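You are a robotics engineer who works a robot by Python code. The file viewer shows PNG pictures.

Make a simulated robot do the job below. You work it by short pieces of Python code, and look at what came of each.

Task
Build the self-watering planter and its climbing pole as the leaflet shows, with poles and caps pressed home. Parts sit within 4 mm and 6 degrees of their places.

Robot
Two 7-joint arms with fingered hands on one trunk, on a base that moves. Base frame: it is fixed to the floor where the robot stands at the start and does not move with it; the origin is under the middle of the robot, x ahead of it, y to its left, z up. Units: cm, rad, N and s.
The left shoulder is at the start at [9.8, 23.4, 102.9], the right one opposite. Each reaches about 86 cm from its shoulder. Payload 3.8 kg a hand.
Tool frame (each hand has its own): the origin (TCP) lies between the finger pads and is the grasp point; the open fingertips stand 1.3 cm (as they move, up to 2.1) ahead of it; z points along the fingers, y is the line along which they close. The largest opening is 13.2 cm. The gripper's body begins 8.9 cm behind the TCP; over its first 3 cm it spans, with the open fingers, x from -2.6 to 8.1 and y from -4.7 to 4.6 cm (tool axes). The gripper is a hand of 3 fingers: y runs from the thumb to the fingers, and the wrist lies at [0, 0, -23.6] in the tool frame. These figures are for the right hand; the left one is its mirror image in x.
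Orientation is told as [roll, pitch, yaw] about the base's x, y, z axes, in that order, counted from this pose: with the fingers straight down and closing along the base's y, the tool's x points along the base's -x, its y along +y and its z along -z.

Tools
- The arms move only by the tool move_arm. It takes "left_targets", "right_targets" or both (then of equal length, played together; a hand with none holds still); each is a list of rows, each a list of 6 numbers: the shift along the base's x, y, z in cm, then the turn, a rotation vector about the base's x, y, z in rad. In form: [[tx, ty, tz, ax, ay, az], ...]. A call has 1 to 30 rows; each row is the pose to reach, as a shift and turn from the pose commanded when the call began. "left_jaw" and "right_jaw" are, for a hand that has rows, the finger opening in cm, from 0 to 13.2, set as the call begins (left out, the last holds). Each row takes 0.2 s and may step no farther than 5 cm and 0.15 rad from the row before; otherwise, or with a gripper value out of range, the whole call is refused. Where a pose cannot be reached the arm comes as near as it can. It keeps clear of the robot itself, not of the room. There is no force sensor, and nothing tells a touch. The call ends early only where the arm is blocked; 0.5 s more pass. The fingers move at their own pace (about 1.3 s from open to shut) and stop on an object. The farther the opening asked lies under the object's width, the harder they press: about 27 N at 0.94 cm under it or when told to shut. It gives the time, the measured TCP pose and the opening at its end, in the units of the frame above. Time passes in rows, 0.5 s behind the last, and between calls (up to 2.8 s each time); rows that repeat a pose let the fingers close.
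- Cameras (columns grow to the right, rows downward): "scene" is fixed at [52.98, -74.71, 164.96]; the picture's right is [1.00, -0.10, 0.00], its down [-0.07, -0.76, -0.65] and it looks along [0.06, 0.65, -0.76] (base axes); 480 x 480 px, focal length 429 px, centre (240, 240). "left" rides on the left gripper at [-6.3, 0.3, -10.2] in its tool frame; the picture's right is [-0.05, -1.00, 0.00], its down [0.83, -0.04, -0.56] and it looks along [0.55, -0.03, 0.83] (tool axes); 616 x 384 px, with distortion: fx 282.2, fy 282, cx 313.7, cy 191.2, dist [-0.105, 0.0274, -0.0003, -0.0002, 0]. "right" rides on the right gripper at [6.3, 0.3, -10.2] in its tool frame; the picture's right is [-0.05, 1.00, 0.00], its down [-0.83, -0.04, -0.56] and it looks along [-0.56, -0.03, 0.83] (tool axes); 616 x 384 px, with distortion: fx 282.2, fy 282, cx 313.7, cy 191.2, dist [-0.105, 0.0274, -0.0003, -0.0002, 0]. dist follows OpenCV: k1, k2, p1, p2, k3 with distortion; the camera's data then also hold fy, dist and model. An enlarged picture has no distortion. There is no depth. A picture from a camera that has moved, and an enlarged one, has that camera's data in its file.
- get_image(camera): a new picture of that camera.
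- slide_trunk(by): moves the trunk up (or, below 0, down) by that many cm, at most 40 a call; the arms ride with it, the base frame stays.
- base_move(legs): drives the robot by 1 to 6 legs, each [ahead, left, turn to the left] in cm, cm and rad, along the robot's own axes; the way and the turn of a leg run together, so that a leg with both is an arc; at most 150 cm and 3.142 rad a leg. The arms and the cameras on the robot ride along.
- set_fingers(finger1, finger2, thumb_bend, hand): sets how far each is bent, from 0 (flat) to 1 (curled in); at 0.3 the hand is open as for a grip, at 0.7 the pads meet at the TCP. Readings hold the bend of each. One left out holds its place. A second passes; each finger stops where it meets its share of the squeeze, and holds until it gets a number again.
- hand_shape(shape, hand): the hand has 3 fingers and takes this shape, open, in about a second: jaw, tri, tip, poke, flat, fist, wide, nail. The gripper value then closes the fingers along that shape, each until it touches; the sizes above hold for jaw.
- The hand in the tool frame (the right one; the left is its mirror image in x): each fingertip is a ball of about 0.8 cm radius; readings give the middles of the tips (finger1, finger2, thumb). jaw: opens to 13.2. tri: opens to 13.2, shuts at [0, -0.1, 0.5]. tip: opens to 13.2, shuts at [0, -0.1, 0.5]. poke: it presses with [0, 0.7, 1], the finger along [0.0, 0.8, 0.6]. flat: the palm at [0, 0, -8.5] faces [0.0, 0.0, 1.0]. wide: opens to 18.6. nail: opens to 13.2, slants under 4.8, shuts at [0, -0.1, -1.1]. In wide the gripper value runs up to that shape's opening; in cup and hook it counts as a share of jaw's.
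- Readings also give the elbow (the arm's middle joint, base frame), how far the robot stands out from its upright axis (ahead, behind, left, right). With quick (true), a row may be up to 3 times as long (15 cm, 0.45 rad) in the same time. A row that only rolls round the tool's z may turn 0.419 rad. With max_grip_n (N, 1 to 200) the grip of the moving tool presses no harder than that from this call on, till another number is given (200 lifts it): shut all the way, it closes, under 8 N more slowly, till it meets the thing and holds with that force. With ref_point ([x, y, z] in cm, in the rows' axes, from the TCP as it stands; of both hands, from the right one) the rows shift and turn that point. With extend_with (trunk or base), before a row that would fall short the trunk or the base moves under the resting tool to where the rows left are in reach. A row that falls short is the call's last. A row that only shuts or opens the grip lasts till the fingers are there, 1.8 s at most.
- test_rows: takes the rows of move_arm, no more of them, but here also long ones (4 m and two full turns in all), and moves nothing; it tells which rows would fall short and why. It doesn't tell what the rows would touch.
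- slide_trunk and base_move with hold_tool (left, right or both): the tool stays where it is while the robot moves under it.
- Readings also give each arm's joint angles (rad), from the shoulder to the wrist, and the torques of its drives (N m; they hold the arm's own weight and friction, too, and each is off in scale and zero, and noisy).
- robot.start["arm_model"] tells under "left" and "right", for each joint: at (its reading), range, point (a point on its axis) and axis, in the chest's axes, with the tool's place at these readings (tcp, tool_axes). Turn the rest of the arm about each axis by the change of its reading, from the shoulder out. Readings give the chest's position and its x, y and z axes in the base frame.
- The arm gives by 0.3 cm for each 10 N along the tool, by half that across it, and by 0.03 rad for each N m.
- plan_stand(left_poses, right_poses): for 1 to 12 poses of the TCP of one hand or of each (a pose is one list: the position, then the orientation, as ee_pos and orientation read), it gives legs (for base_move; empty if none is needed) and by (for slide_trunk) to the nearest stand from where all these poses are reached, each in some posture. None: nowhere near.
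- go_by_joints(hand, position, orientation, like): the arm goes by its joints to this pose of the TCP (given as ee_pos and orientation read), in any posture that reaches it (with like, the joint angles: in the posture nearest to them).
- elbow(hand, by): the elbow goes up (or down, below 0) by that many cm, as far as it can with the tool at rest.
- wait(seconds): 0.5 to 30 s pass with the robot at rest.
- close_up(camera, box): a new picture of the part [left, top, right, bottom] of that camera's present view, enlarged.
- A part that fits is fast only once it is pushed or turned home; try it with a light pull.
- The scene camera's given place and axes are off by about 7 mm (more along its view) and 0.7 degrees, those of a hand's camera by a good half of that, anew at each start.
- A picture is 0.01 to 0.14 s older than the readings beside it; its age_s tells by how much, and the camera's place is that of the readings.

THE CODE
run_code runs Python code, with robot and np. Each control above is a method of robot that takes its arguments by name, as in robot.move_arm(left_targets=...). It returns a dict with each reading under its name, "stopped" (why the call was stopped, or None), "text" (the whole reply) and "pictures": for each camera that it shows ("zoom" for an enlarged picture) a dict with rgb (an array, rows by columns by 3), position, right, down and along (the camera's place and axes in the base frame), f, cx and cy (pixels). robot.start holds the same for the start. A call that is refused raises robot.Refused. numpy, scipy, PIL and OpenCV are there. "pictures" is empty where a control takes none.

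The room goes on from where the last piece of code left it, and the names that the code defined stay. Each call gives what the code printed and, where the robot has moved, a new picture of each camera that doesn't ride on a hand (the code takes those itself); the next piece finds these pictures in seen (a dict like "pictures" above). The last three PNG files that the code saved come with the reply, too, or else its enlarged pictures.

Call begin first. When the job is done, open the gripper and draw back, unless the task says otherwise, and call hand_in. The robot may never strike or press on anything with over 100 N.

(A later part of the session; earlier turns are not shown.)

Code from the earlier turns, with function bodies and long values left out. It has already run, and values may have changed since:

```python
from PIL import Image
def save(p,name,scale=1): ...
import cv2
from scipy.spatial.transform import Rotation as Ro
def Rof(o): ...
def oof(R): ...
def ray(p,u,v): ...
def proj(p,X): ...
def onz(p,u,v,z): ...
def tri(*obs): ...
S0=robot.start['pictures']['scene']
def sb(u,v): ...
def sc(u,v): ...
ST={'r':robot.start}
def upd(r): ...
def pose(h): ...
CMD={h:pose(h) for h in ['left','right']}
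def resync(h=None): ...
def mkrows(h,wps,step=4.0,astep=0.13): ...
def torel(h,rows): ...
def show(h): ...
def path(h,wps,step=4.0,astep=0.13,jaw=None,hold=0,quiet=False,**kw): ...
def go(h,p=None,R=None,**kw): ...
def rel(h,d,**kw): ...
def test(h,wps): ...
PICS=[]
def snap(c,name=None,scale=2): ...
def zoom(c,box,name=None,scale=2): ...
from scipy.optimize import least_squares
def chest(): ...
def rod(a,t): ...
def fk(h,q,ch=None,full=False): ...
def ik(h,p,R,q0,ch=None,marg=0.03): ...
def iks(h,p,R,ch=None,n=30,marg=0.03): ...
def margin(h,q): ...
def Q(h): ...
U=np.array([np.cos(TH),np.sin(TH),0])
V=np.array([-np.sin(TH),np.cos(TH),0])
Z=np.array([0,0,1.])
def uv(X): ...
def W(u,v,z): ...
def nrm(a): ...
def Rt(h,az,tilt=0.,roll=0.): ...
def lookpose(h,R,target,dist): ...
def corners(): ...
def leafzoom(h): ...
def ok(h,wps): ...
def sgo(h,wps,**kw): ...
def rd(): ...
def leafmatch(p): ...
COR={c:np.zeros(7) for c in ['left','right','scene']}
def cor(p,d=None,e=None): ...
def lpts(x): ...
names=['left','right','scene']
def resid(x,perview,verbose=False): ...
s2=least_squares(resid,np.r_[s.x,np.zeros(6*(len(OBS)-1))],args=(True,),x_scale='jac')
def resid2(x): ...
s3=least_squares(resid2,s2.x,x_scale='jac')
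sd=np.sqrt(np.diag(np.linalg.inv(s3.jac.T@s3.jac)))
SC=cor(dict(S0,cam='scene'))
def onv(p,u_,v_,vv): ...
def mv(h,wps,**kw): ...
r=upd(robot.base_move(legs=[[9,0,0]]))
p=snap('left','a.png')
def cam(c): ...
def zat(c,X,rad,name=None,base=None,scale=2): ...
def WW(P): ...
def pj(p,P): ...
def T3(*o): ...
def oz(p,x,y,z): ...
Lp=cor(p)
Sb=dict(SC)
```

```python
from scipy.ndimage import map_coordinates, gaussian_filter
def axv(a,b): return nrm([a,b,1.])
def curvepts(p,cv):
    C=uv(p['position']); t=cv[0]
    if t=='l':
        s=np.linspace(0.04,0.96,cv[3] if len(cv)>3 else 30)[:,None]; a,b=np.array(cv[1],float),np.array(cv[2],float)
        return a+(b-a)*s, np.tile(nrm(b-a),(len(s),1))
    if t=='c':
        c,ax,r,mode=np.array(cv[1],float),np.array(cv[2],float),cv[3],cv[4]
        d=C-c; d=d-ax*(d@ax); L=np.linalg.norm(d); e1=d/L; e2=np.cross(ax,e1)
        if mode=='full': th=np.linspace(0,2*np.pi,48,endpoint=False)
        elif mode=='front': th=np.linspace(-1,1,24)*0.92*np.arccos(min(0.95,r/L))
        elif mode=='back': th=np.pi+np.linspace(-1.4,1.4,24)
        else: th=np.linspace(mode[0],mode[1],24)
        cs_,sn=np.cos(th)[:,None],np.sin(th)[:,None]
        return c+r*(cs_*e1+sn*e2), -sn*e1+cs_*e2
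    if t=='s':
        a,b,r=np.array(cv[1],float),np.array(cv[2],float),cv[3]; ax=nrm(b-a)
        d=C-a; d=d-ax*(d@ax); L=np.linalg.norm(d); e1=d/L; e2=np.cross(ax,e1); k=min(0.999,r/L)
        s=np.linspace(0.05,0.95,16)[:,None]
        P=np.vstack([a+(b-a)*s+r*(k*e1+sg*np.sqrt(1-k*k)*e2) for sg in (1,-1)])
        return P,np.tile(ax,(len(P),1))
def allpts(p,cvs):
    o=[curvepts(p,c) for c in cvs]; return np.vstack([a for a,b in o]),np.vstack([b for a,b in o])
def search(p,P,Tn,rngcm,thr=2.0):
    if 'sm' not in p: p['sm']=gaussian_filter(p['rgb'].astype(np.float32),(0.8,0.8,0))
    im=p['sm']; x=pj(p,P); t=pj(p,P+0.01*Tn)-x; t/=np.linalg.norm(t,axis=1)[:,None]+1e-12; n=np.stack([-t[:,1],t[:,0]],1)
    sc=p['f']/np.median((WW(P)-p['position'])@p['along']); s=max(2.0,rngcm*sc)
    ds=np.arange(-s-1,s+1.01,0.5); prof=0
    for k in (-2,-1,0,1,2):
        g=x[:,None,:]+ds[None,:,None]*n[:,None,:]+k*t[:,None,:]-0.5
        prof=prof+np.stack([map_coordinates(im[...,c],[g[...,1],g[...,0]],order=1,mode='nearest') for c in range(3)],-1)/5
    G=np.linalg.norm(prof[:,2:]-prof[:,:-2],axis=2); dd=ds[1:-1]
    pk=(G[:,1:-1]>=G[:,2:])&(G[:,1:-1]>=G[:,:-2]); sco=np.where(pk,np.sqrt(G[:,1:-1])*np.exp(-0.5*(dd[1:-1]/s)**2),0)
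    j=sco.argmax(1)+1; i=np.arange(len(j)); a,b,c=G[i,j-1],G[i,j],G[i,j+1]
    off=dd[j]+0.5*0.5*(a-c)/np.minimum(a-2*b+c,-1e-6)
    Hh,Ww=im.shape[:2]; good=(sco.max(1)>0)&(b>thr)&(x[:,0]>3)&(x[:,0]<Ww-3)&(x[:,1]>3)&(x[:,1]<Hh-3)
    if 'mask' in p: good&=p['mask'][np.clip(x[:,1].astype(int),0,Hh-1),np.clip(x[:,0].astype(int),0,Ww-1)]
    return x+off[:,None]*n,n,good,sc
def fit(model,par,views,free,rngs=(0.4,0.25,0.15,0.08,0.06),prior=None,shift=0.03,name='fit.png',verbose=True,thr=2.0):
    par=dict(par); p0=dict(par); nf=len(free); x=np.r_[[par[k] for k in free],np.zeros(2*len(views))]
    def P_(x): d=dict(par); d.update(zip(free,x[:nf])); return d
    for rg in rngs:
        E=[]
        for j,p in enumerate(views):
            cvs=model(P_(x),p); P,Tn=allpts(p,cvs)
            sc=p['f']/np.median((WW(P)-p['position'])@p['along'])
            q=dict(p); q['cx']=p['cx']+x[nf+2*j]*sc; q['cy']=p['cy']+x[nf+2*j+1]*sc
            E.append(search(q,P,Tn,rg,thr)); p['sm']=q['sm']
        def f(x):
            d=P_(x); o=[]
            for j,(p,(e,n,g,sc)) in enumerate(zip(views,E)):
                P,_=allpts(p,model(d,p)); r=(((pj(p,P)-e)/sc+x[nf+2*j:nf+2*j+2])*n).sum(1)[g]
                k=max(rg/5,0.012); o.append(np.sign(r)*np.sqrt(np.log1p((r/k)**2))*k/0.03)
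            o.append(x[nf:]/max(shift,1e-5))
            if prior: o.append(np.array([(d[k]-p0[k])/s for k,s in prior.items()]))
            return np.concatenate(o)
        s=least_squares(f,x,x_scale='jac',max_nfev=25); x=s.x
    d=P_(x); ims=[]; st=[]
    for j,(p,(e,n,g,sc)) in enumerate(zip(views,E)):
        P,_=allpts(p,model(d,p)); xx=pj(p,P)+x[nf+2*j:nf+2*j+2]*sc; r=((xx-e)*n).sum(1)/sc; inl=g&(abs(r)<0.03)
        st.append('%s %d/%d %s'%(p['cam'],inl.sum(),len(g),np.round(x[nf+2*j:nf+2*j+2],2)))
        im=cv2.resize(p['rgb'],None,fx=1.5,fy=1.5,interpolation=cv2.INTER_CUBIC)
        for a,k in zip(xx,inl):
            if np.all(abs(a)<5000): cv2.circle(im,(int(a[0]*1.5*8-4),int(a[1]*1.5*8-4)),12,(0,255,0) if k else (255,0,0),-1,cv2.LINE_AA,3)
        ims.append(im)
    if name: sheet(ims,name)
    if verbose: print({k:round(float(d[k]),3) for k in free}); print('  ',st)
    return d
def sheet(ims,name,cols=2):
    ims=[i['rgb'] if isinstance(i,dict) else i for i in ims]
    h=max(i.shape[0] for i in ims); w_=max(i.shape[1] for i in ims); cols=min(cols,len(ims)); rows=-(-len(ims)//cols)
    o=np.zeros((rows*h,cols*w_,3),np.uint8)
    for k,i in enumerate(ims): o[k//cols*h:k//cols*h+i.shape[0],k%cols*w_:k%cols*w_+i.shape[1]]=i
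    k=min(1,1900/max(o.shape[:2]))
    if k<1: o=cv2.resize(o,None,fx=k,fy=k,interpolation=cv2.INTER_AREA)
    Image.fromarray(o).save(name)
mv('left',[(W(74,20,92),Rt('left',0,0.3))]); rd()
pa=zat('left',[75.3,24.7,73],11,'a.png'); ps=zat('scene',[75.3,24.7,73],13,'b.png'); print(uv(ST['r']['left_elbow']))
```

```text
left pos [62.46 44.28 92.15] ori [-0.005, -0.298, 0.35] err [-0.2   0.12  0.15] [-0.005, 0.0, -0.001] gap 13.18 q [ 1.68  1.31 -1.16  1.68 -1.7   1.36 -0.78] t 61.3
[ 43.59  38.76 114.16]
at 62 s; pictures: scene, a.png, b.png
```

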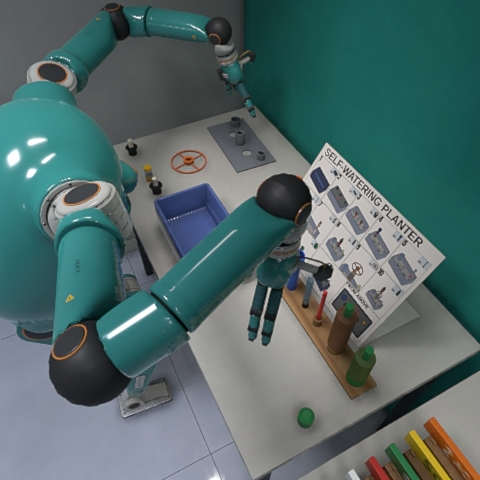

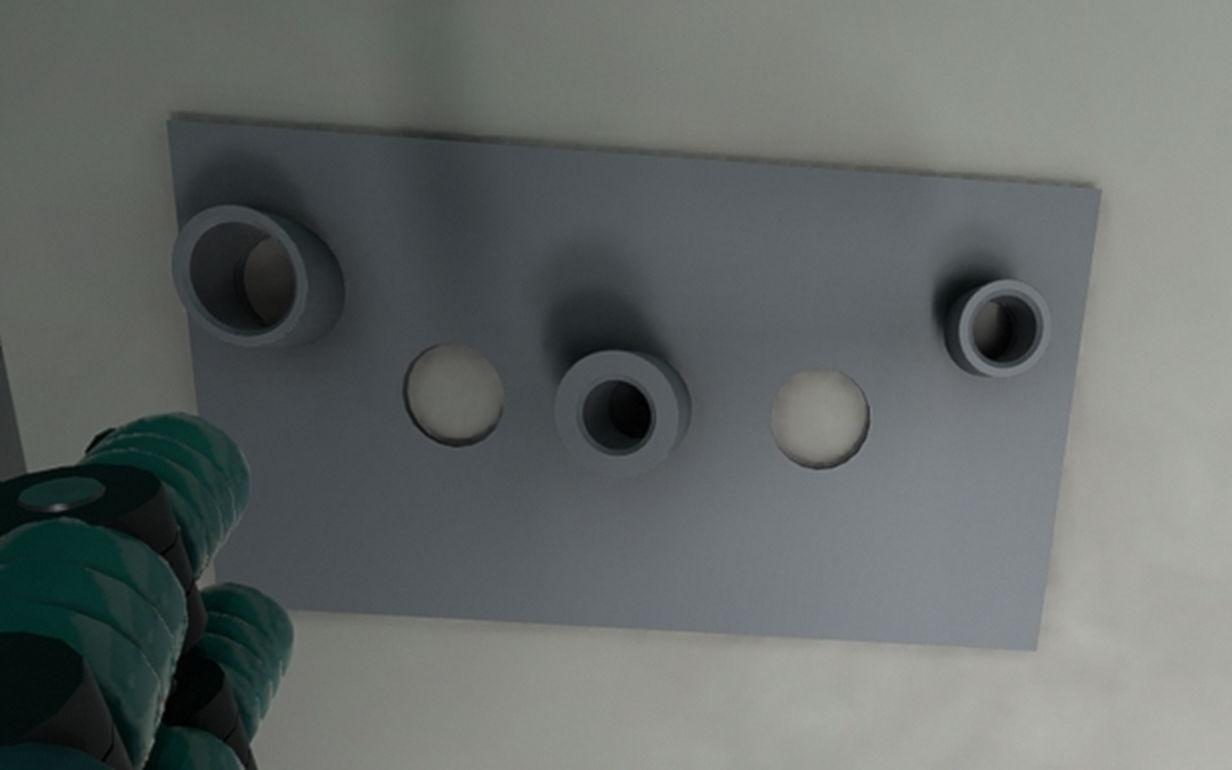

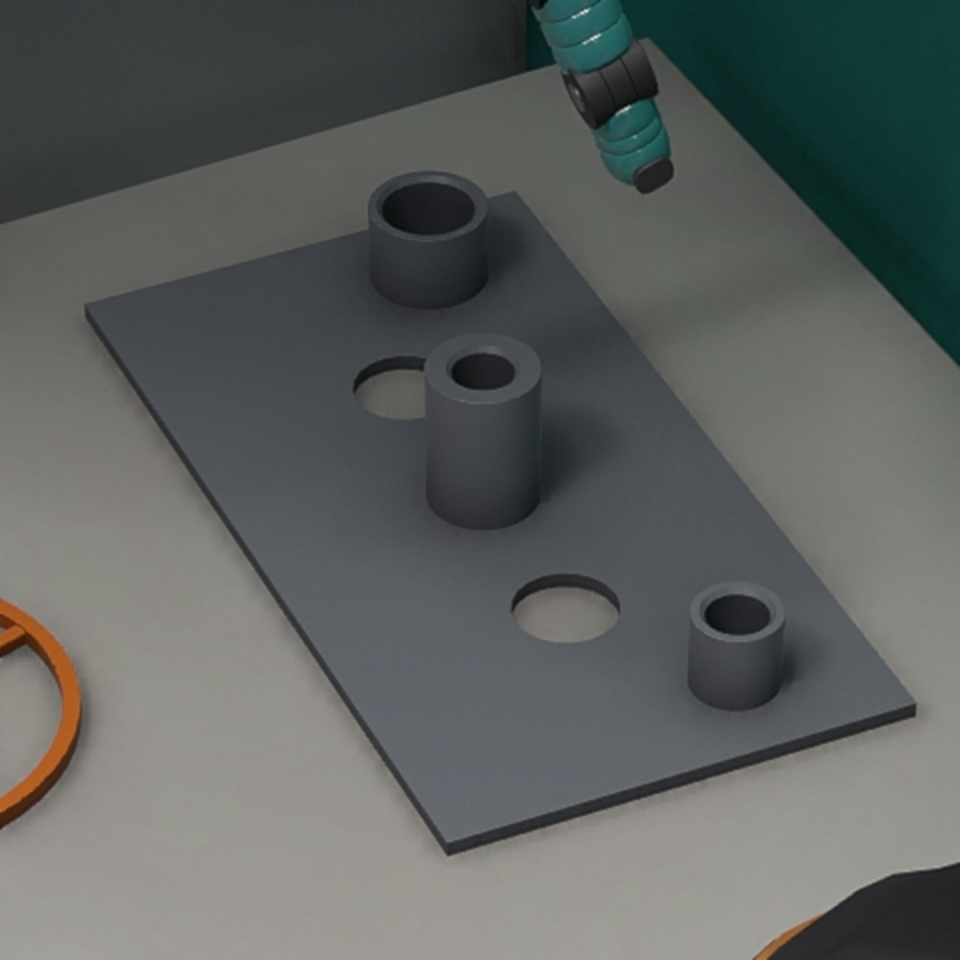

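```python
def h2(p,x,y): return (p,x/2,y/2)
for n,a,b in [('FL',(168,122),(514,191)),('FR',(1101,190),(916,703)),('NR',(1037,650),(448,845)),('sock',(617,413),(483,368)),('big',(241,276),(428,206)),('small',(1005,328),(737,612)),('holeR',(820,419),(566,608)),('holeL',(454,396),(405,388))]:
    print(n,*T3(h2(pa,*a),h2(ps,*b)))
def frame(d):
    return np.array([d['u'],d['v'],d['z']]),Ro.from_euler('xyz',[d.get('rx',0),d.get('ry',0),d.get('yaw',0)]).as_matrix()
def plate(d,p):
    o,R=frame(d); T=lambda *x:o+R@np.array(x,float); ax=R[:,2]; a,b=d['a'],d['b']
    cv=[('l',T(a,b,0),T(a,-b,0)),('l',T(-a,b,0),T(-a,-b,0)),('l',T(a,b,0),T(-a,b,0),16),('l',T(a,-b,0),T(-a,-b,0),16)]
    for x,y,h,ro in [(0,0,d['hs'],d['rs']),(d['xb'],d['yb'],d['hb'],d['rb']),(d['xc'],d['yc'],d['hb'],d['rc'])]:
        cv+=[('c',T(x,y,h),ax,ro,'full'),('s',T(x,y,0),T(x,y,h),ro)]
    for y in (d['yh'],-d['yh']): cv.append(('c',T(0,y,0),ax,d['rh'],'full'))
    return cv
PL=dict(u=75.3,v=24.7,z=72.45,yaw=-0.012,a=7.15,b=13.65,hs=4.5,rs=1.6,xb=3.2,yb=11.2,hb=2.5,rb=1.8,xc=3.2,yc=-11.2,rc=1.25,yh=5.8,rh=1.55)
```

```text
FL [82.6 38.1 72.7] [0.08 0.08]
FR [82.4  10.8  72.42] [0.11 0.11]
NR [67.85 10.93 72.42] [0.09 0.09]
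sock [75.31 24.61 77.01] [0.05 0.05]
big [78.37 35.23 75.11] [0.06 0.06]
small [78.17 13.85 74.91] [0.09 0.09]
holeR [75.23 18.86 72.48] [0.1 0.1]
holeL [75.34 30.35 72.57] [0.08 0.08]
at 62 s; pictures: none, as the robot has not moved
```

```python
PL.update(u=75.28,v=24.6,z=72.5,a=7.25,xb=3.0,yb=10.7,xc=3.0,yc=-10.7,yh=5.75)
PL=fit(plate,PL,[pa,ps],list(PL.keys()),shift=0.06,thr=1.0)
```

```text
{'u': 75.277, 'v': 24.66, 'z': 72.331, 'yaw': -0.012, 'a': 7.523, 'b': 13.813, 'hs': 4.493, 'rs': 1.688, 'xb': 3.14, 'yb': 10.893, 'hb': 2.504, 'rb': 1.712, 'xc': 2.941, 'yc': -10.652, 'rc': 1.207, 'yh': 5.807, 'rh': 1.579}
   ['left 256/428 [-0.02  0.1 ]', 'scene 273/428 [ 0.11 -0.12]']
at 62 s; pictures: fit.png
```

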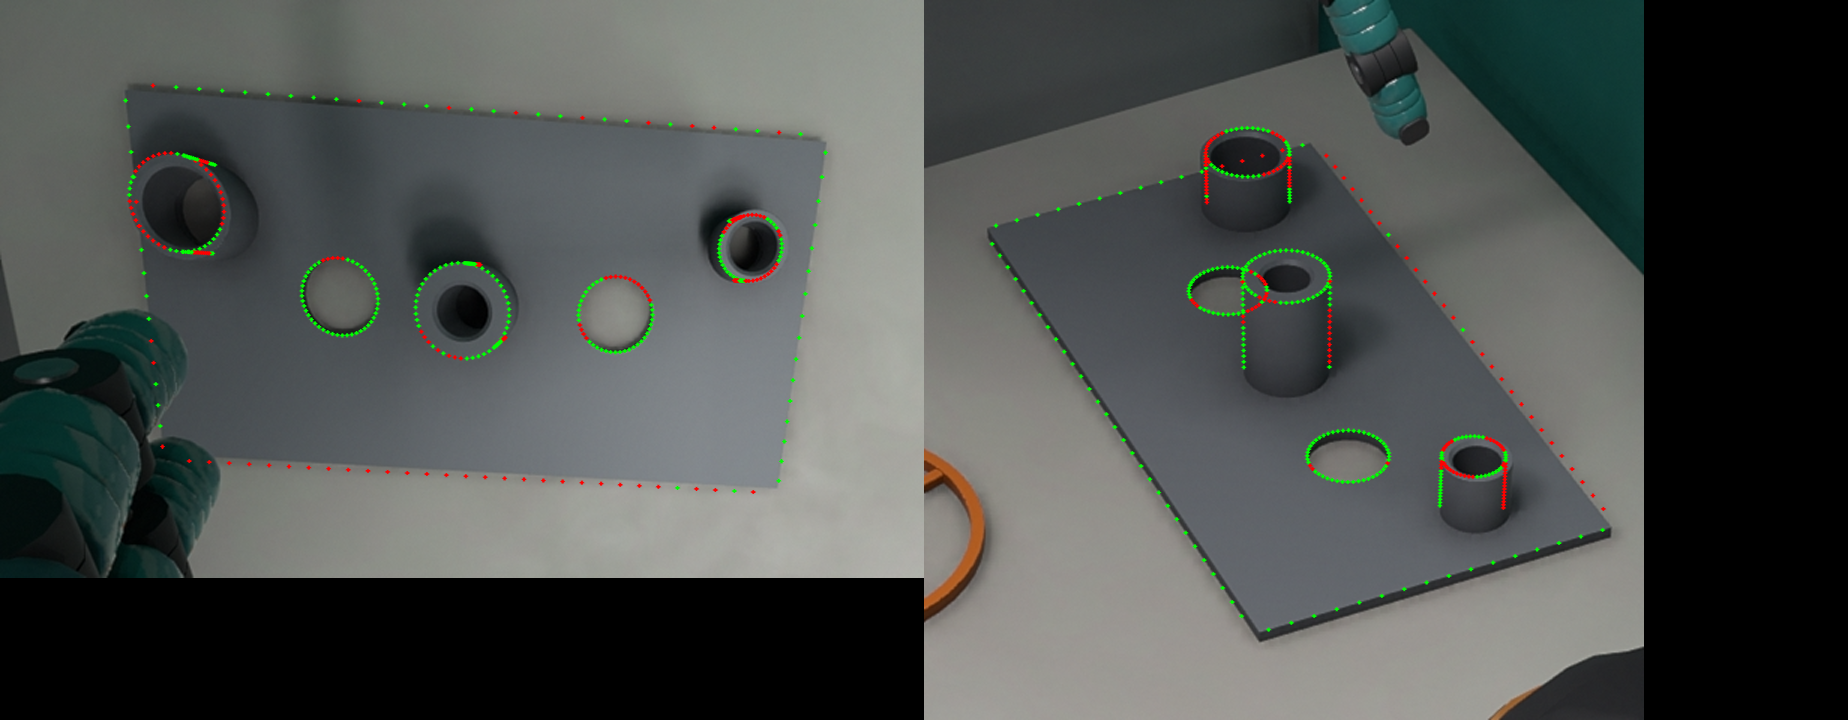

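```python
def plate(d,p):
    o,R=frame(d); T=lambda *x:o+R@np.array(x,float); ax=R[:,2]; a,b=d['a'],d['b']; C=R.T@(uv(p['position'])-o); cv=[]
    for A,B,vis,n in [((a,b),(a,-b),C[0]>a+3,30),((-a,b),(-a,-b),C[0]<-a-3,30),((a,b),(-a,b),C[1]>b+3,16),((a,-b),(-a,-b),C[1]<-b-3,16)]:
        cv.append(('l',T(*A,0),T(*B,0),n))
        cv.append(('l',T(*A,-d['t']*vis),T(*B,-d['t']*vis),n))
    for x,y,h,ro,ri in [(0,0,d['hs'],d['rs'],d['is']),(d['xb'],d['yb'],d['hb'],d['rb'],d['ib']),(d['xc'],d['yc'],d['hb'],d['rc'],d['ic'])]:
        cv+=[('c',T(x,y,h),ax,ro,'full'),('s',T(x,y,0),T(x,y,h),ro),('c',T(x,y,h-d['ch']),ax,ri,'back'),('c',T(x,y,0),ax,ro,'front')]
    for y in (d['yh'],-d['yh']): cv.append(('c',T(0,y,0),ax,d['rh'],'full'))
    return cv
PL.update(z=72.42,a=7.3,b=13.7,t=0.4,xb=3.0,yb=10.7,xc=3.0,yc=-10.7,rb=1.9,rc=1.3,rs=1.68,rh=1.57,ch=0.15); PL['is']=0.95; PL['ib']=1.5;PL['ic']=0.9
PL=fit(plate,PL,[pa,ps],['u','v','z','yaw'],rngs=(0.15,0.1),shift=0.06,thr=1.0)
PL=fit(plate,PL,[pa,ps],[k for k in PL if k!='ch'],rngs=(0.12,0.1,0.08,0.06,0.05),shift=0.06,thr=1.0)
```

```text
{'u': 75.2, 'v': 24.506, 'z': 72.517, 'yaw': -0.013}
   ['left 359/664 [-0.13 -0.01]', 'scene 404/664 [ 0.12 -0.07]']
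{'u': 75.267, 'v': 24.706, 'z': 72.282, 'yaw': -0.012, 'a': 7.307, 'b': 13.825, 'hs': 4.493, 'rs': 1.69, 'xb': 3.003, 'yb': 10.829, 'hb': 2.476, 'rb': 1.845, 'xc': 3.007, 'yc': -10.801, 'rc': 1.331, 'yh': 5.814, 'rh': 1.58, 't': 0.472, 'is': 0.937, 'ib': 1.442, 'ic': 0.939}
   ['left 553/664 [0.02 0.09]', 'scene 592/664 [ 0.14 -0.14]']
at 62 s; pictures: fit.png
```

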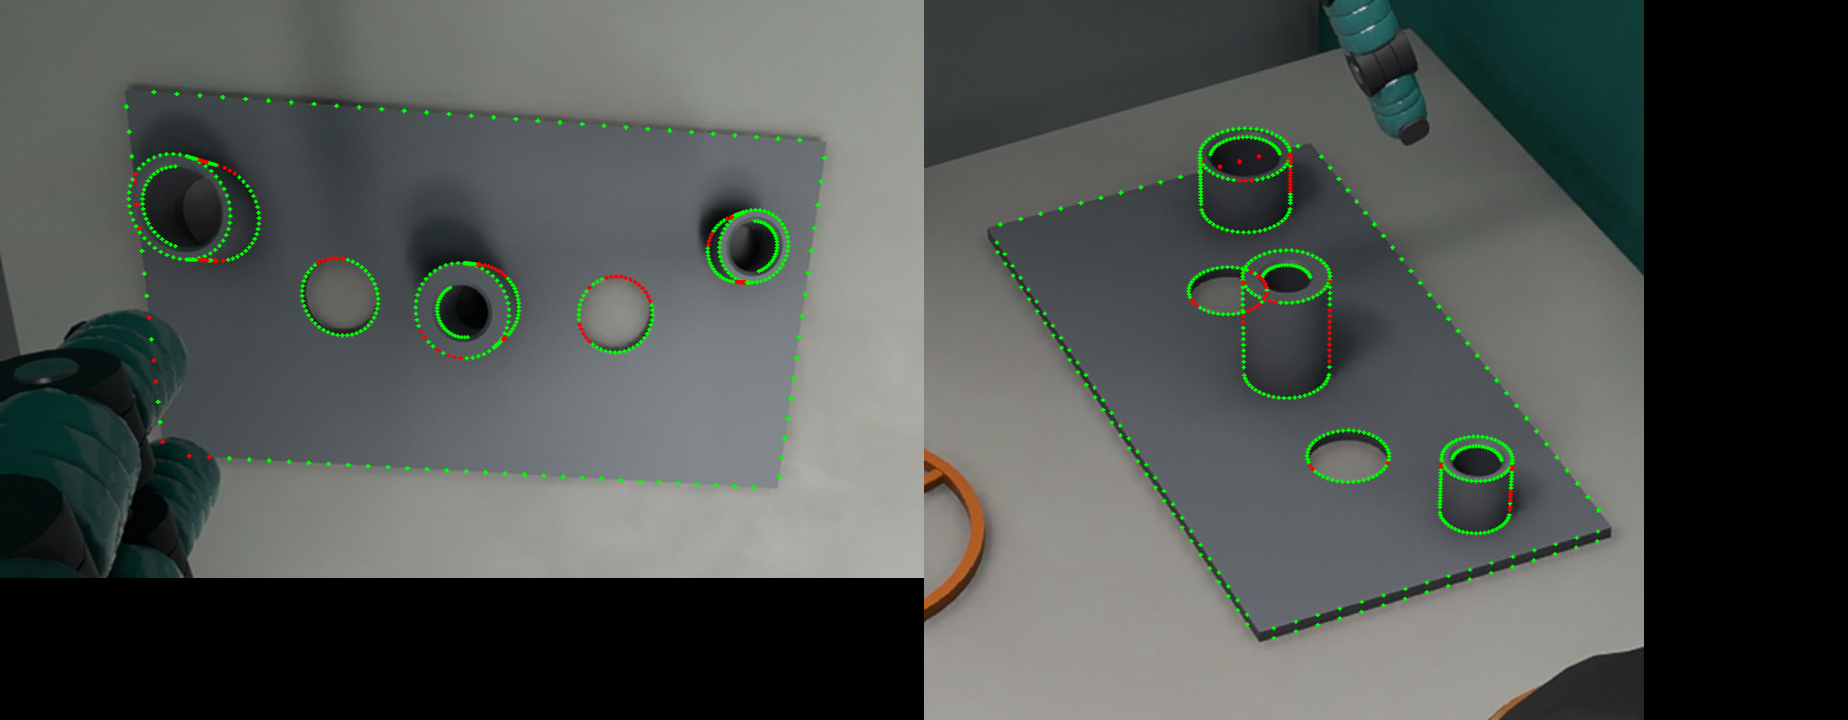

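```python
PV=[pa,ps]
mv('left',[(W(72,22,90),Rt('left',1.4,0))]); rd(); PV.append(zat('left',[75.3,24.7,73],11)); print(uv(ST['r']['left_elbow']))
mv('left',[(W(68,22,90),Rt('left',2.9,0))]); rd(); PV.append(zat('left',[75.3,24.7,73],11)); print(uv(ST['r']['left_elbow']))
mv('right',[(W(42,-58,102),Rt('right',-0.8,0))])
mv('left',[(W(60,5,98),Rt('left',1.4,0)),(W(52,-12,98),Rt('left',0,0.2))]); rd()
ta=zat('left',[46,-14,78],13,'a.png'); sheet(PV[2:],'b.png')
```

```text
left pos [60.18 45.2  90.02] ori [0.006, 0.004, 1.756] err [ 0.09 -0.15  0.02] [-0.005, 0.005, 0.006] gap 13.18 q [ 1.71  1.2  -1.18  1.42 -1.52  1.59  0.44] t 64.4
[ 46.14  36.51 113.02]
left pos [56.36 44.09 89.85] ori [-0.004, 0.0, -3.031] err [ 0.03  0.11 -0.15] [0.004, 0.0, 0.002] gap 13.18 q [ 1.7   1.32 -1.22  1.63 -1.49  1.54  2.04] t 67.6
[ 43.28  39.1  114.33]
right pos [ 59.14 -40.12 102.07] ori [0.001, 0.0, 2.694] err [-0.2  -0.04  0.07] [-0.001, 0.0, 0.002] gap 13.18 q [ 2.05  2.36 -1.43  2.11 -1.22  1.74 -0.55] t 68.8
left pos [52.81  6.74 97.96] ori [0.0, -0.201, 0.349] err [-0.15  0.18 -0.04] [0.0, -0.001, -0.001] gap 13.18 q [ 2.1   0.62 -1.18  2.02 -1.52  1.69  0.29] t 73.9
at 74 s; pictures: scene, a.png, b.png
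```

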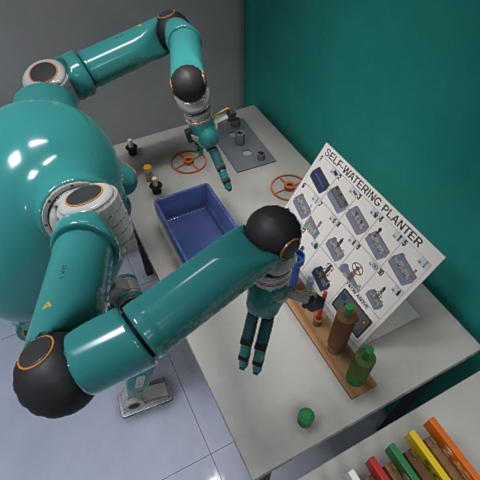

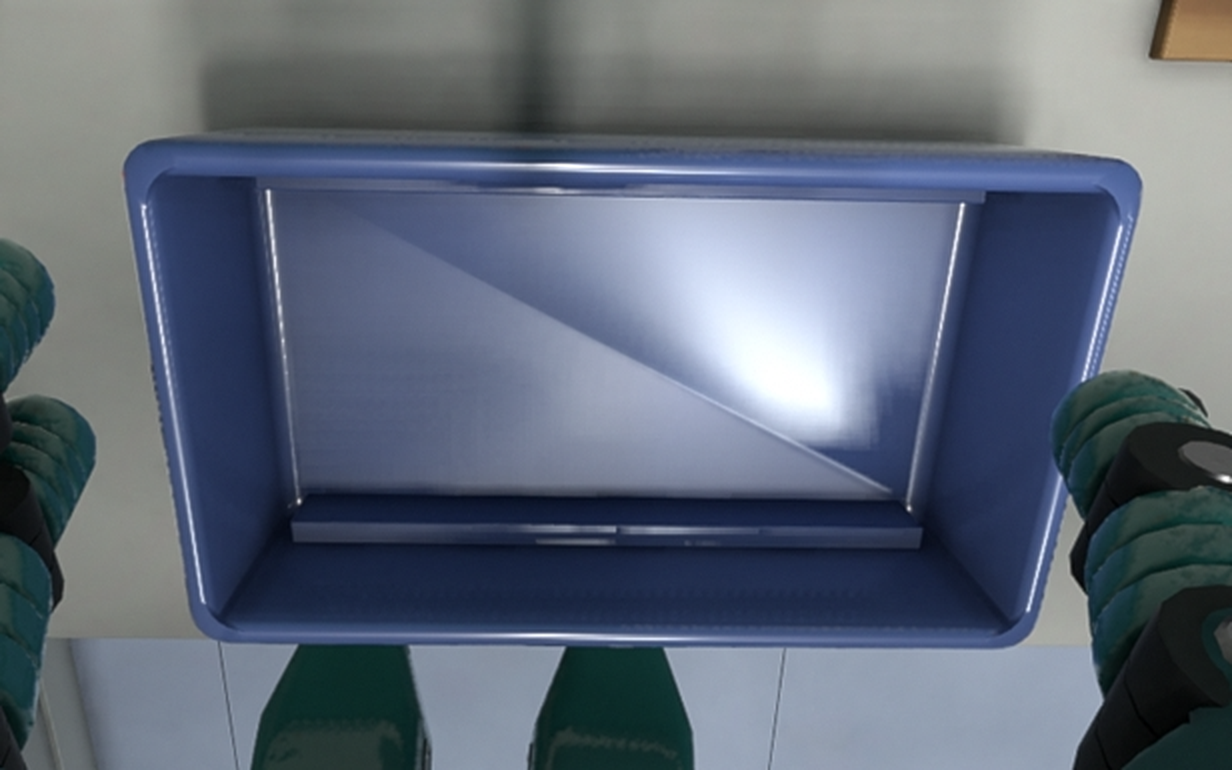

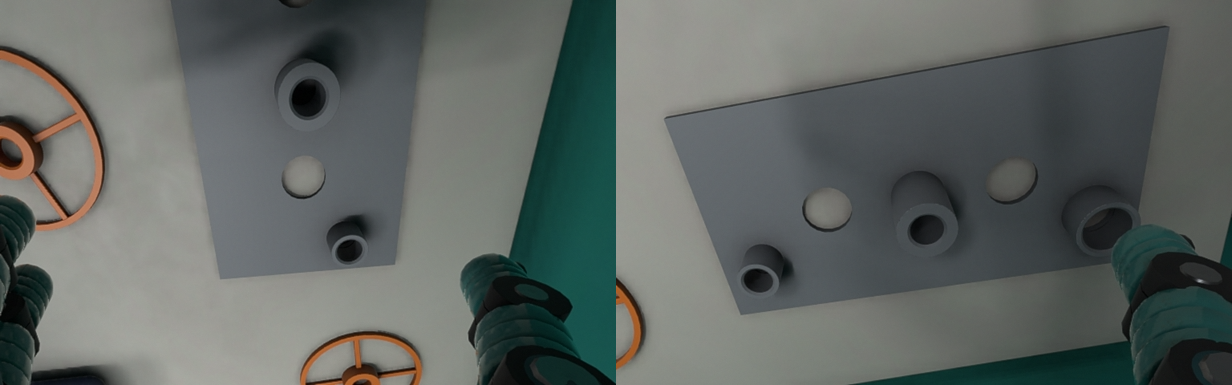

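```python
PL.update(a=7.3,b=13.8,hs=4.5,xb=3.0,yb=10.8,hb=2.5,xc=3.0,yc=-10.8,yh=5.8,t=0.45,rx=0,ry=0)
for p_ in PV:
    d=fit(plate,PL,[p_],['u','v','z','yaw'],rngs=(0.25,0.15,0.1,0.08,0.06,0.05),shift=0,thr=1.0,name=None,verbose=False)
    d=fit(plate,d,[p_],['u','v','z','yaw','rx','ry'],rngs=(0.08,0.06,0.05),shift=0,thr=1.0,name=None)
ts=zat('scene',[46,-14,78],15,'a.png')
```

```text
{'u': 75.18, 'v': 24.676, 'z': 72.354, 'yaw': -0.012, 'rx': -0.0, 'ry': 0.002}
   ['left 545/664 [0. 0.]']
{'u': 75.406, 'v': 24.672, 'z': 72.425, 'yaw': -0.012, 'rx': 0.001, 'ry': -0.002}
   ['scene 589/664 [-0. -0.]']
{'u': 75.295, 'v': 24.655, 'z': 72.453, 'yaw': -0.011, 'rx': -0.003, 'ry': 0.0}
   ['left 340/664 [-0. -0.]']
{'u': 75.468, 'v': 24.877, 'z': 72.392, 'yaw': -0.013, 'rx': 0.001, 'ry': -0.003}
   ['left 553/664 [0. 0.]']
at 74 s; pictures: a.png
```

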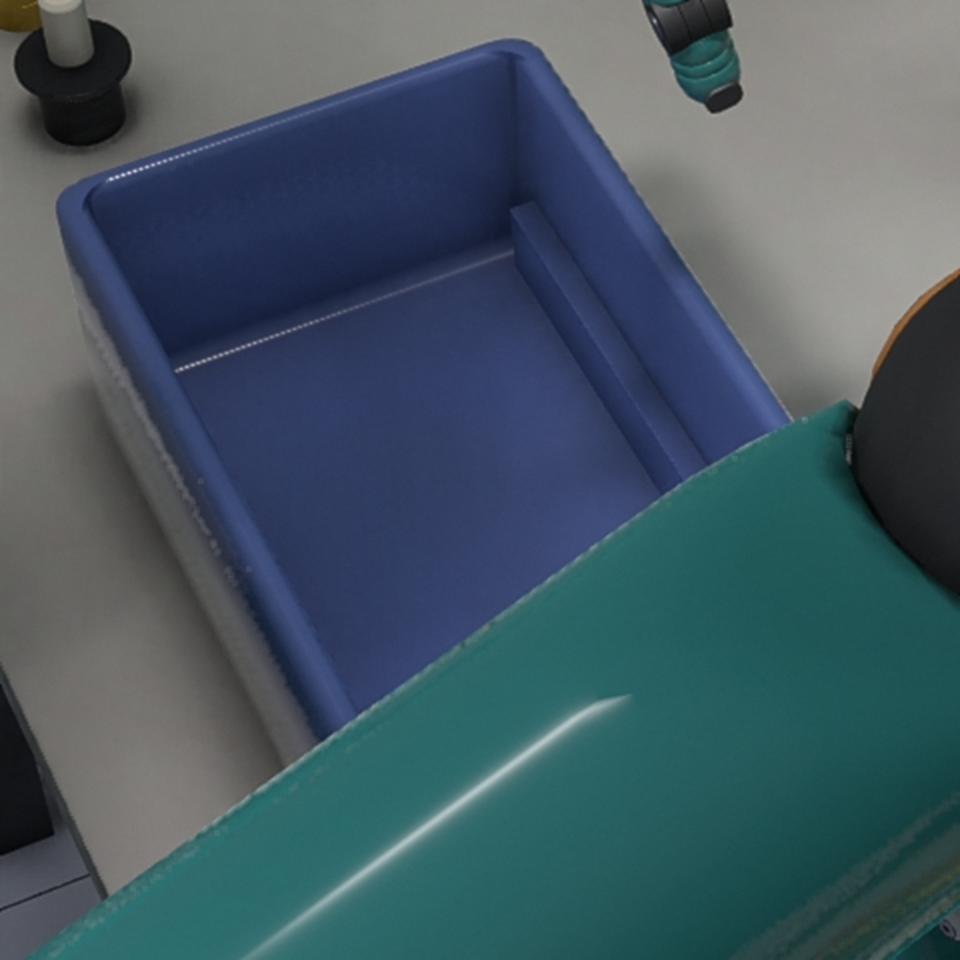

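```python
KP=np.array([[7,13,0],[-7,13,0],[7,-13,0],[-7,-13,0],[0,0,4.5],[3,10.8,2.5],[3,-10.8,2.5],[0,5.8,0],[0,-5.8,0]])
def pview(p_,d0):
    d=fit(plate,d0,[p_],['u','v','z','yaw'],rngs=(0.25,0.15,0.1,0.08,0.06,0.05),shift=0,thr=1.0,name=None,verbose=False)
    d=fit(plate,d,[p_],['u','v','z','yaw','rx','ry'],rngs=(0.08,0.06,0.05),shift=0,thr=1.0,name=None,verbose=False)
    o,R=frame(d); return (p_['raw'],pj(p_,o+KP@R.T))
GROUPS=[([pview(p_,PL) for p_ in PV],[75.3,24.7,72.4,-0.012])]
def recal():
    n0=len(s3.x)
    def f(x,verbose=False):
        o=[resid2(x[:n0])]; k=n0; D={c:x[11+7*i:18+7*i] for i,c in enumerate(names)}
        for obs,_ in GROUPS:
            g=x[k:k+4];k+=4; X=WW(g[:3]+KP@Ro.from_euler('z',g[3]).as_matrix().T)
            if verbose: print('group',np.round(g,3))
            for raw,pts in obs:
                e=x[k:k+6];k+=6
                q=cor(raw,D[raw['cam']],e if raw['cam']!='scene' else None); sc=q['f']/np.linalg.norm(X[0]-q['position'])
                r=(proj(q,X)-pts)/sc; o+=[r.ravel()/0.015,e/np.array([.04]*3+[.0012]*3)]
                if verbose: print(raw['cam'],np.round(np.sqrt((r**2).mean()),3),e[:3],np.round(e[3:]*1000,1))
        return np.concatenate(o)
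    x=np.concatenate([s3.x]+[np.r_[g,np.zeros(6*len(obs))] for obs,g in GROUPS])
    s=least_squares(f,x,x_scale='jac'); f(s.x,True); sd=np.sqrt(np.diag(np.linalg.inv(s.jac.T@s.jac)))
    for i,c in enumerate(names):
        COR[c]=s.x[11+7*i:18+7*i].copy(); COR[c][6]=0; print(c,COR[c][:3],np.round(COR[c][3:6]*1000,1),'sd',sd[11+7*i:14+7*i],np.round(sd[14+7*i:17+7*i]*1000,1))
recal()
def re(p): q=cor(p['raw']); q['raw']=p['raw']; return q
ta=re(ta); ts=re(ts)
print(T3(h2(ta,257,192),h2(ts,511,209)))
for z_ in (75.5,76.):
  print([oz(ta,x/2,y/2,z_) for x,y in [(257,192),(985,204),(294,519),(920,527),(294,542),(920,548)]])
print([oz(ta,x/2,y/2,82) for x,y in [(126,142),(1143,160),(200,640),(1030,648)]])
```

```text
group [75.3  24.73 72.4  -0.01]
left 0.001 [0.04 0.03 0.01] [ 0.4 -1.2 -0.1]
scene 0.008 [ 0. -0. -0.] [ 0. -0.  0.]
left 0.004 [ 0.03 -0.01 -0.07] [ 1.5 -0.5 -0.8]
left 0.004 [-0.02 -0.1   0.02] [-2.   1.1  0.6]
left [-0.1  -0.07  0.48] [11.6  4.2 -2.2] sd [0.02 0.02 0.04] [0.6 0.5 0.8]
right [0.44 0.25 0.05] [ 3.   3.2 -5.4] sd [0.02 0.03 0.05] [0.7 0.7 0.8]
scene [-0.65 -0.51 -1.67] [ -5.1 -12.   -8.4] sd [0.08 0.05 0.09] [0.4 0.6 0.7]
(array([52.03, -1.12, 75.78]), array([0.02, 0.02]))
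[array([52.01, -1.05, 75.5 ]), array([ 52.97, -27.32,  75.5 ]), array([39.02, -1.62, 75.5 ]), array([ 39.86, -27.57,  75.5 ]), array([37.96, -1.56, 75.5 ]), array([ 38.88, -27.77,  75.5 ])]
[array([52.07, -1.2 , 76.  ]), array([ 53.02, -27.08,  76.  ]), array([39.28, -1.77, 76.  ]), array([ 40.1 , -27.33,  76.  ]), array([38.23, -1.71, 76.  ]), array([ 39.14, -27.52,  76.  ])]
[array([53.96,  0.49, 82.  ]), array([ 55.02, -28.51,  82.  ]), array([37.47, -0.  , 82.  ]), array([ 38.42, -29.31,  82.  ])]
at 74 s; pictures: none, as the robot has not moved
```

```python
def trough(d,p):
    o,R=frame(d); T=lambda *x:o+R@np.array(x,float); cv=[]; C=R.T@(uv(p['position'])-o)
    for s in (1,-1):
        if p['cam']=='scene' and s<0: continue
        cv+=[('l',T(s*d['li'],d['lb'],0),T(s*d['li'],-d['lb'],0),40)]
        for t in (1,-1): cv+=[('l',T(s*d['li'],t*d['lb'],0),T(s*(d['li']+0.8),t*d['lb'],0),8)]
    # rounded rim as cylinders: outer silhouette
    for A,B in [((1,1),(1,-1)),((-1,1),(-1,-1)),((1,1),(-1,1)),((1,-1),(-1,-1))]:
        nn=(np.array(A)+np.array(B))/2; 
        if nn@C[:2]>abs(nn)@[d['oa'],d['ob']]: continue
        a=np.array([A[0]*d['oa'],A[1]*d['ob'],d['h']]);b=np.array([B[0]*d['oa'],B[1]*d['ob'],d['h']]); e=nrm(b-a); a=a+1.2*e;b=b-1.2*e
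        n3=np.r_[nn,0]; ctr=a-0.4*n3-np.array([0,0,0.4]); v_=C-ctr; v_-=e*(v_@e); k=nrm(np.cross(e,v_)); k*=np.sign(k@n3)
        off=-0.4*n3-np.array([0,0,0.4])+0.4*k
        cv.append(('l',T(*(a+off)),T(*(b+off)),30))
    return cv
TR=dict(u=46.07,v=-14.42,z=75.8,yaw=0.035,li=6.5,lb=13.,oa=8.3,ob=14.8,h=6.1)
TR=fit(trough,TR,[ta,ts],list(TR),rngs=(0.25,0.15,0.1,0.08,0.06),shift=0.04,thr=1.0)
mv('left',[(W(52,10,96),Rt('left',0,0.1)),(W(50,22,90),Rt('left',0,0))]); rd(); print(uv(ST['r']['left_elbow']))
b=cam('left'); sm1=[zat('left',X,5,base=b) for X in [(41,13.45,75),(40.7,20.3,75),(39.3,35.5,75)]]+[zat('left',(55.3,23.2,73),7,base=b)]
sheet(sm1,'a.png')
sm0=[zat('scene',X,5) for X in [(41,13.45,75),(40.7,20.3,75),(39.3,35.5,75),(55.3,23.2,73)]]; sheet(sm0,'b.png')
```

```text
{'u': 46.062, 'v': -14.46, 'z': 76.114, 'yaw': 0.035, 'li': 6.479, 'lb': 13.021, 'oa': 8.105, 'ob': 14.465, 'h': 6.397}
   ['left 169/202 [ 0.01 -0.04]', 'scene 74/116 [-0.03  0.04]']
left pos [39.65 37.62 89.71] ori [0.001, -0.005, 0.352] err [ 0.23 -0.19 -0.29] [0.003, -0.004, 0.002] gap 13.18 q [ 1.54  1.74 -1.12  2.36 -1.44  1.4  -0.55] t 76.8
[ 32.34  45.33 117.71]
at 77 s; pictures: scene, fit.png, a.png, b.png
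```

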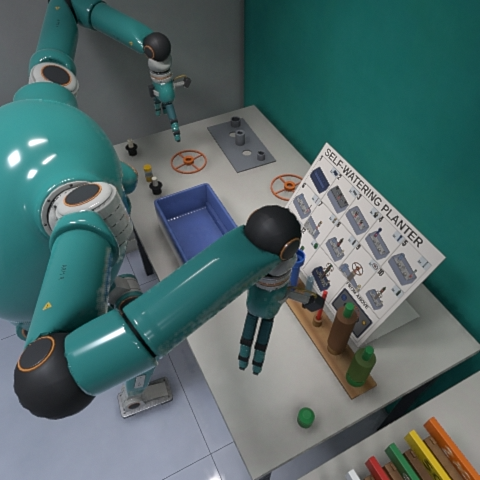

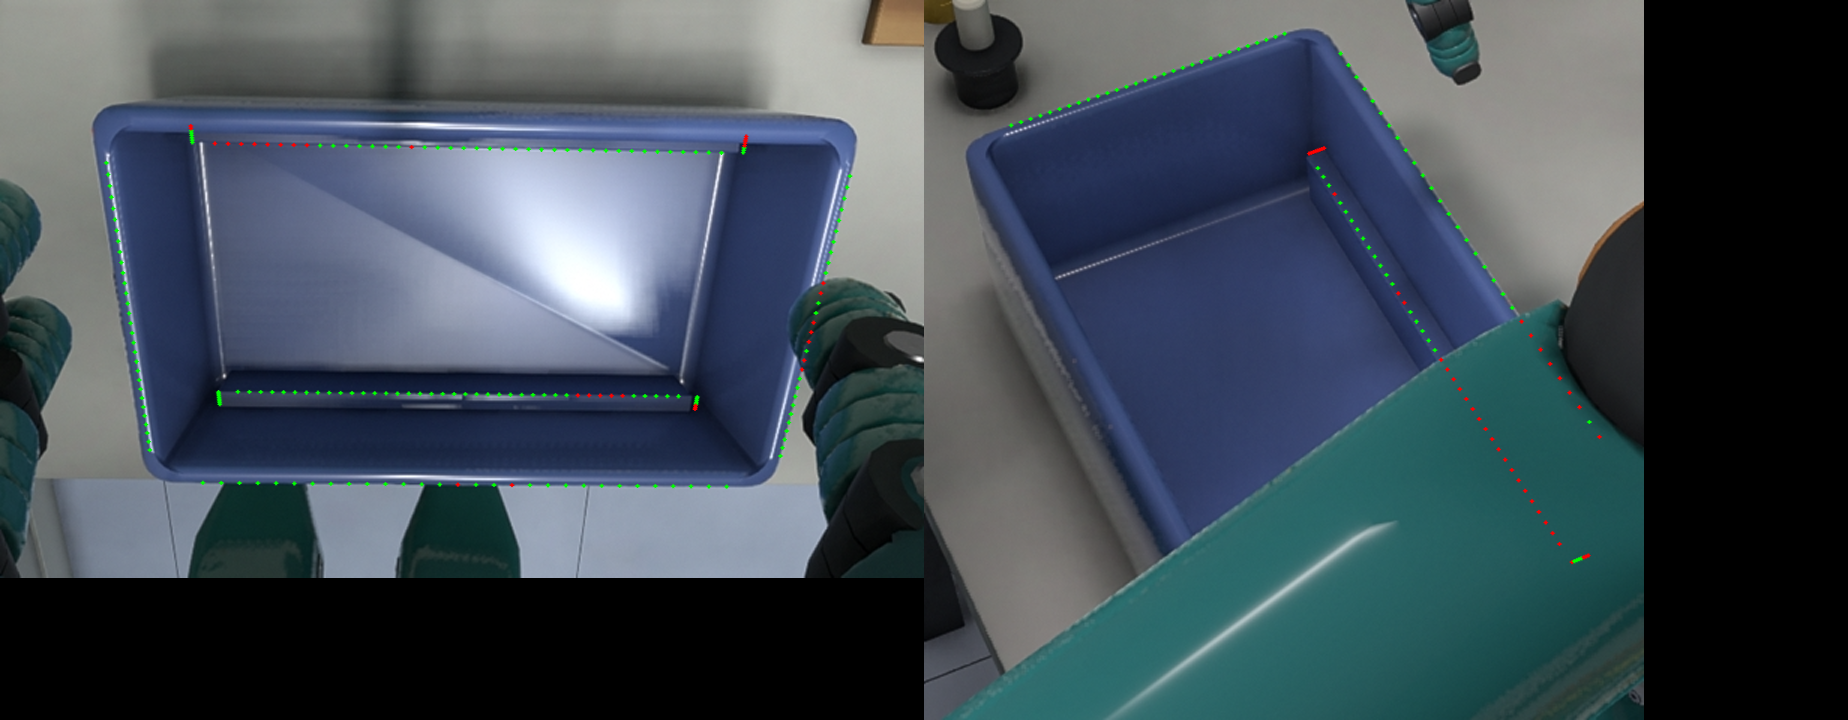

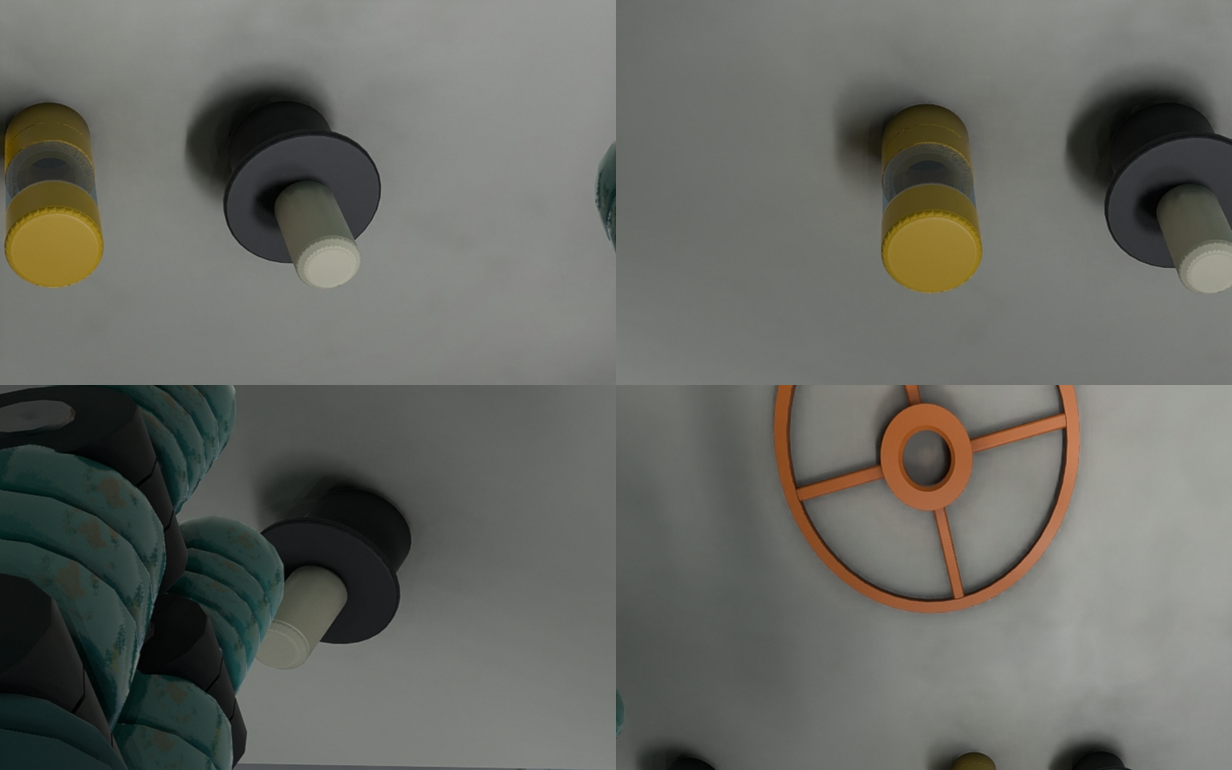

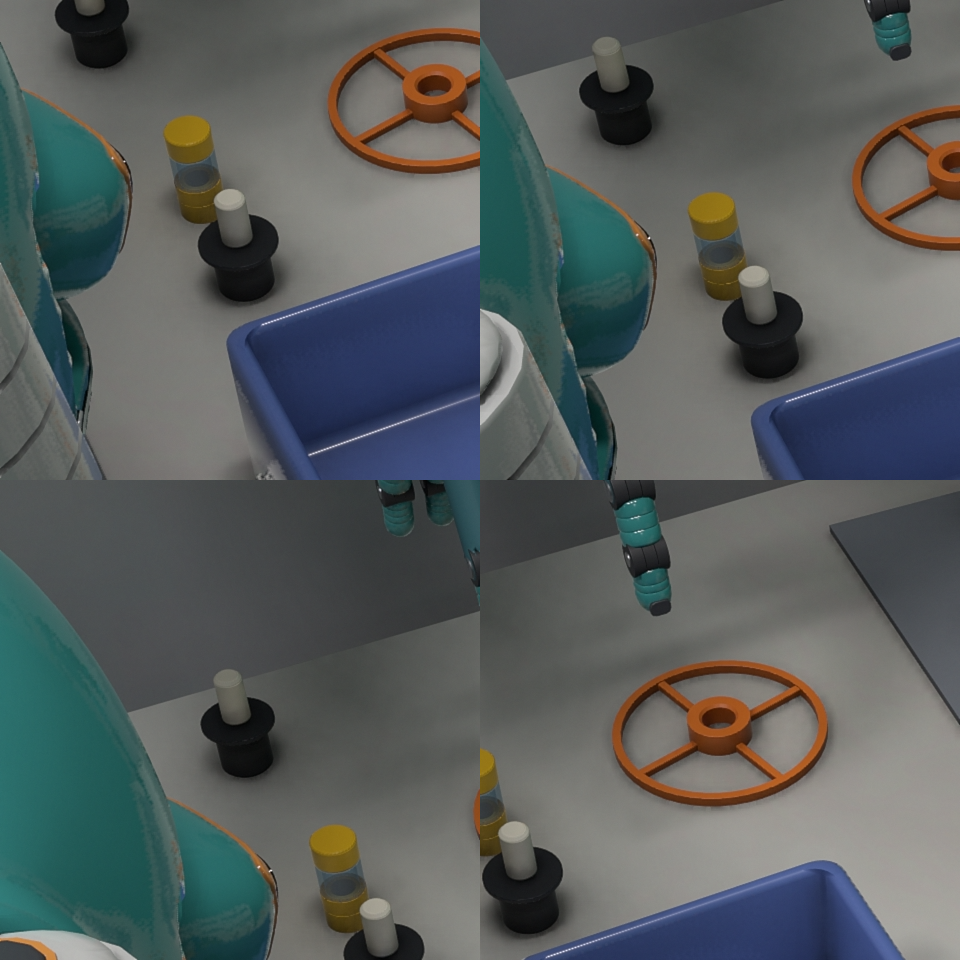

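```python
pw=cor(PICS[9]); print('wall',PICS[9]['f'],oz(pw,190,230,0),oz(pw,115,257,0))
print('wall2',oz(cor(Lp['raw'] if 'raw' in Lp else PICS[Lp['id']]),228,280,0))
def tp(h): return uv(pose(h)[0])
def at(h,X,R=None,tol=0.06,n=2,**kw):
    """go to table-frame point X, then trim the residual error"""
    R=CMD[h][1] if R is None else R
    resync(h)
    if not sgo(h,[(W(*X),R)],quiet=True,**kw): return False
    for i in range(n):
        p,Rm=pose(h)
        if np.linalg.norm(p-W(*X))<tol and np.linalg.norm(Ro.from_matrix(Rm@R.T).as_rotvec())<0.004: break
        resync(h); path(h,[(W(*X),R)],quiet=True)
    r=ST['r']; p,Rm=pose(h)
    print(h,'at',uv(p),'rot err',np.round(uv(Ro.from_matrix(Rm@R.T).as_rotvec())*1000),'gap',r[h+'_finger_gap'],'elbow',uv(r[h+'_elbow']),'q',Q(h))
    return True
at('left',(66,23,90),Rt('left',0),n=0,jaw=7)
at('left',(75.3,24.6,82),Rt('left',0))
print(ST['r']['left_fingertips'])
p=cam('left'); save(p,'a.png',2)
```

```text
wall 643.3 [27.14 55.41  0.  ] [ 2.44 54.73  0.  ]
wall2 [-61.13  56.13   0.  ]
left at [66.06 22.79 90.32] rot err [-1.  8. -2.] gap 8.33 elbow [ 42.01  40.53 113.45] q [ 1.62  1.36 -1.11  1.7  -1.49  1.58 -0.85]
left at [75.11 24.51 81.87] rot err [-5.  4.  1.] gap 7.02 elbow [ 47.27  35.09 108.7 ] q [ 1.59  1.09 -1.2   1.19 -1.59  1.46 -1.12]
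[[-1.22, 4.29, 0.44], [1.17, 4.36, 0.45], [-0.06, -4.42, 0.39]]
at 82 s; pictures: scene, a.png
```

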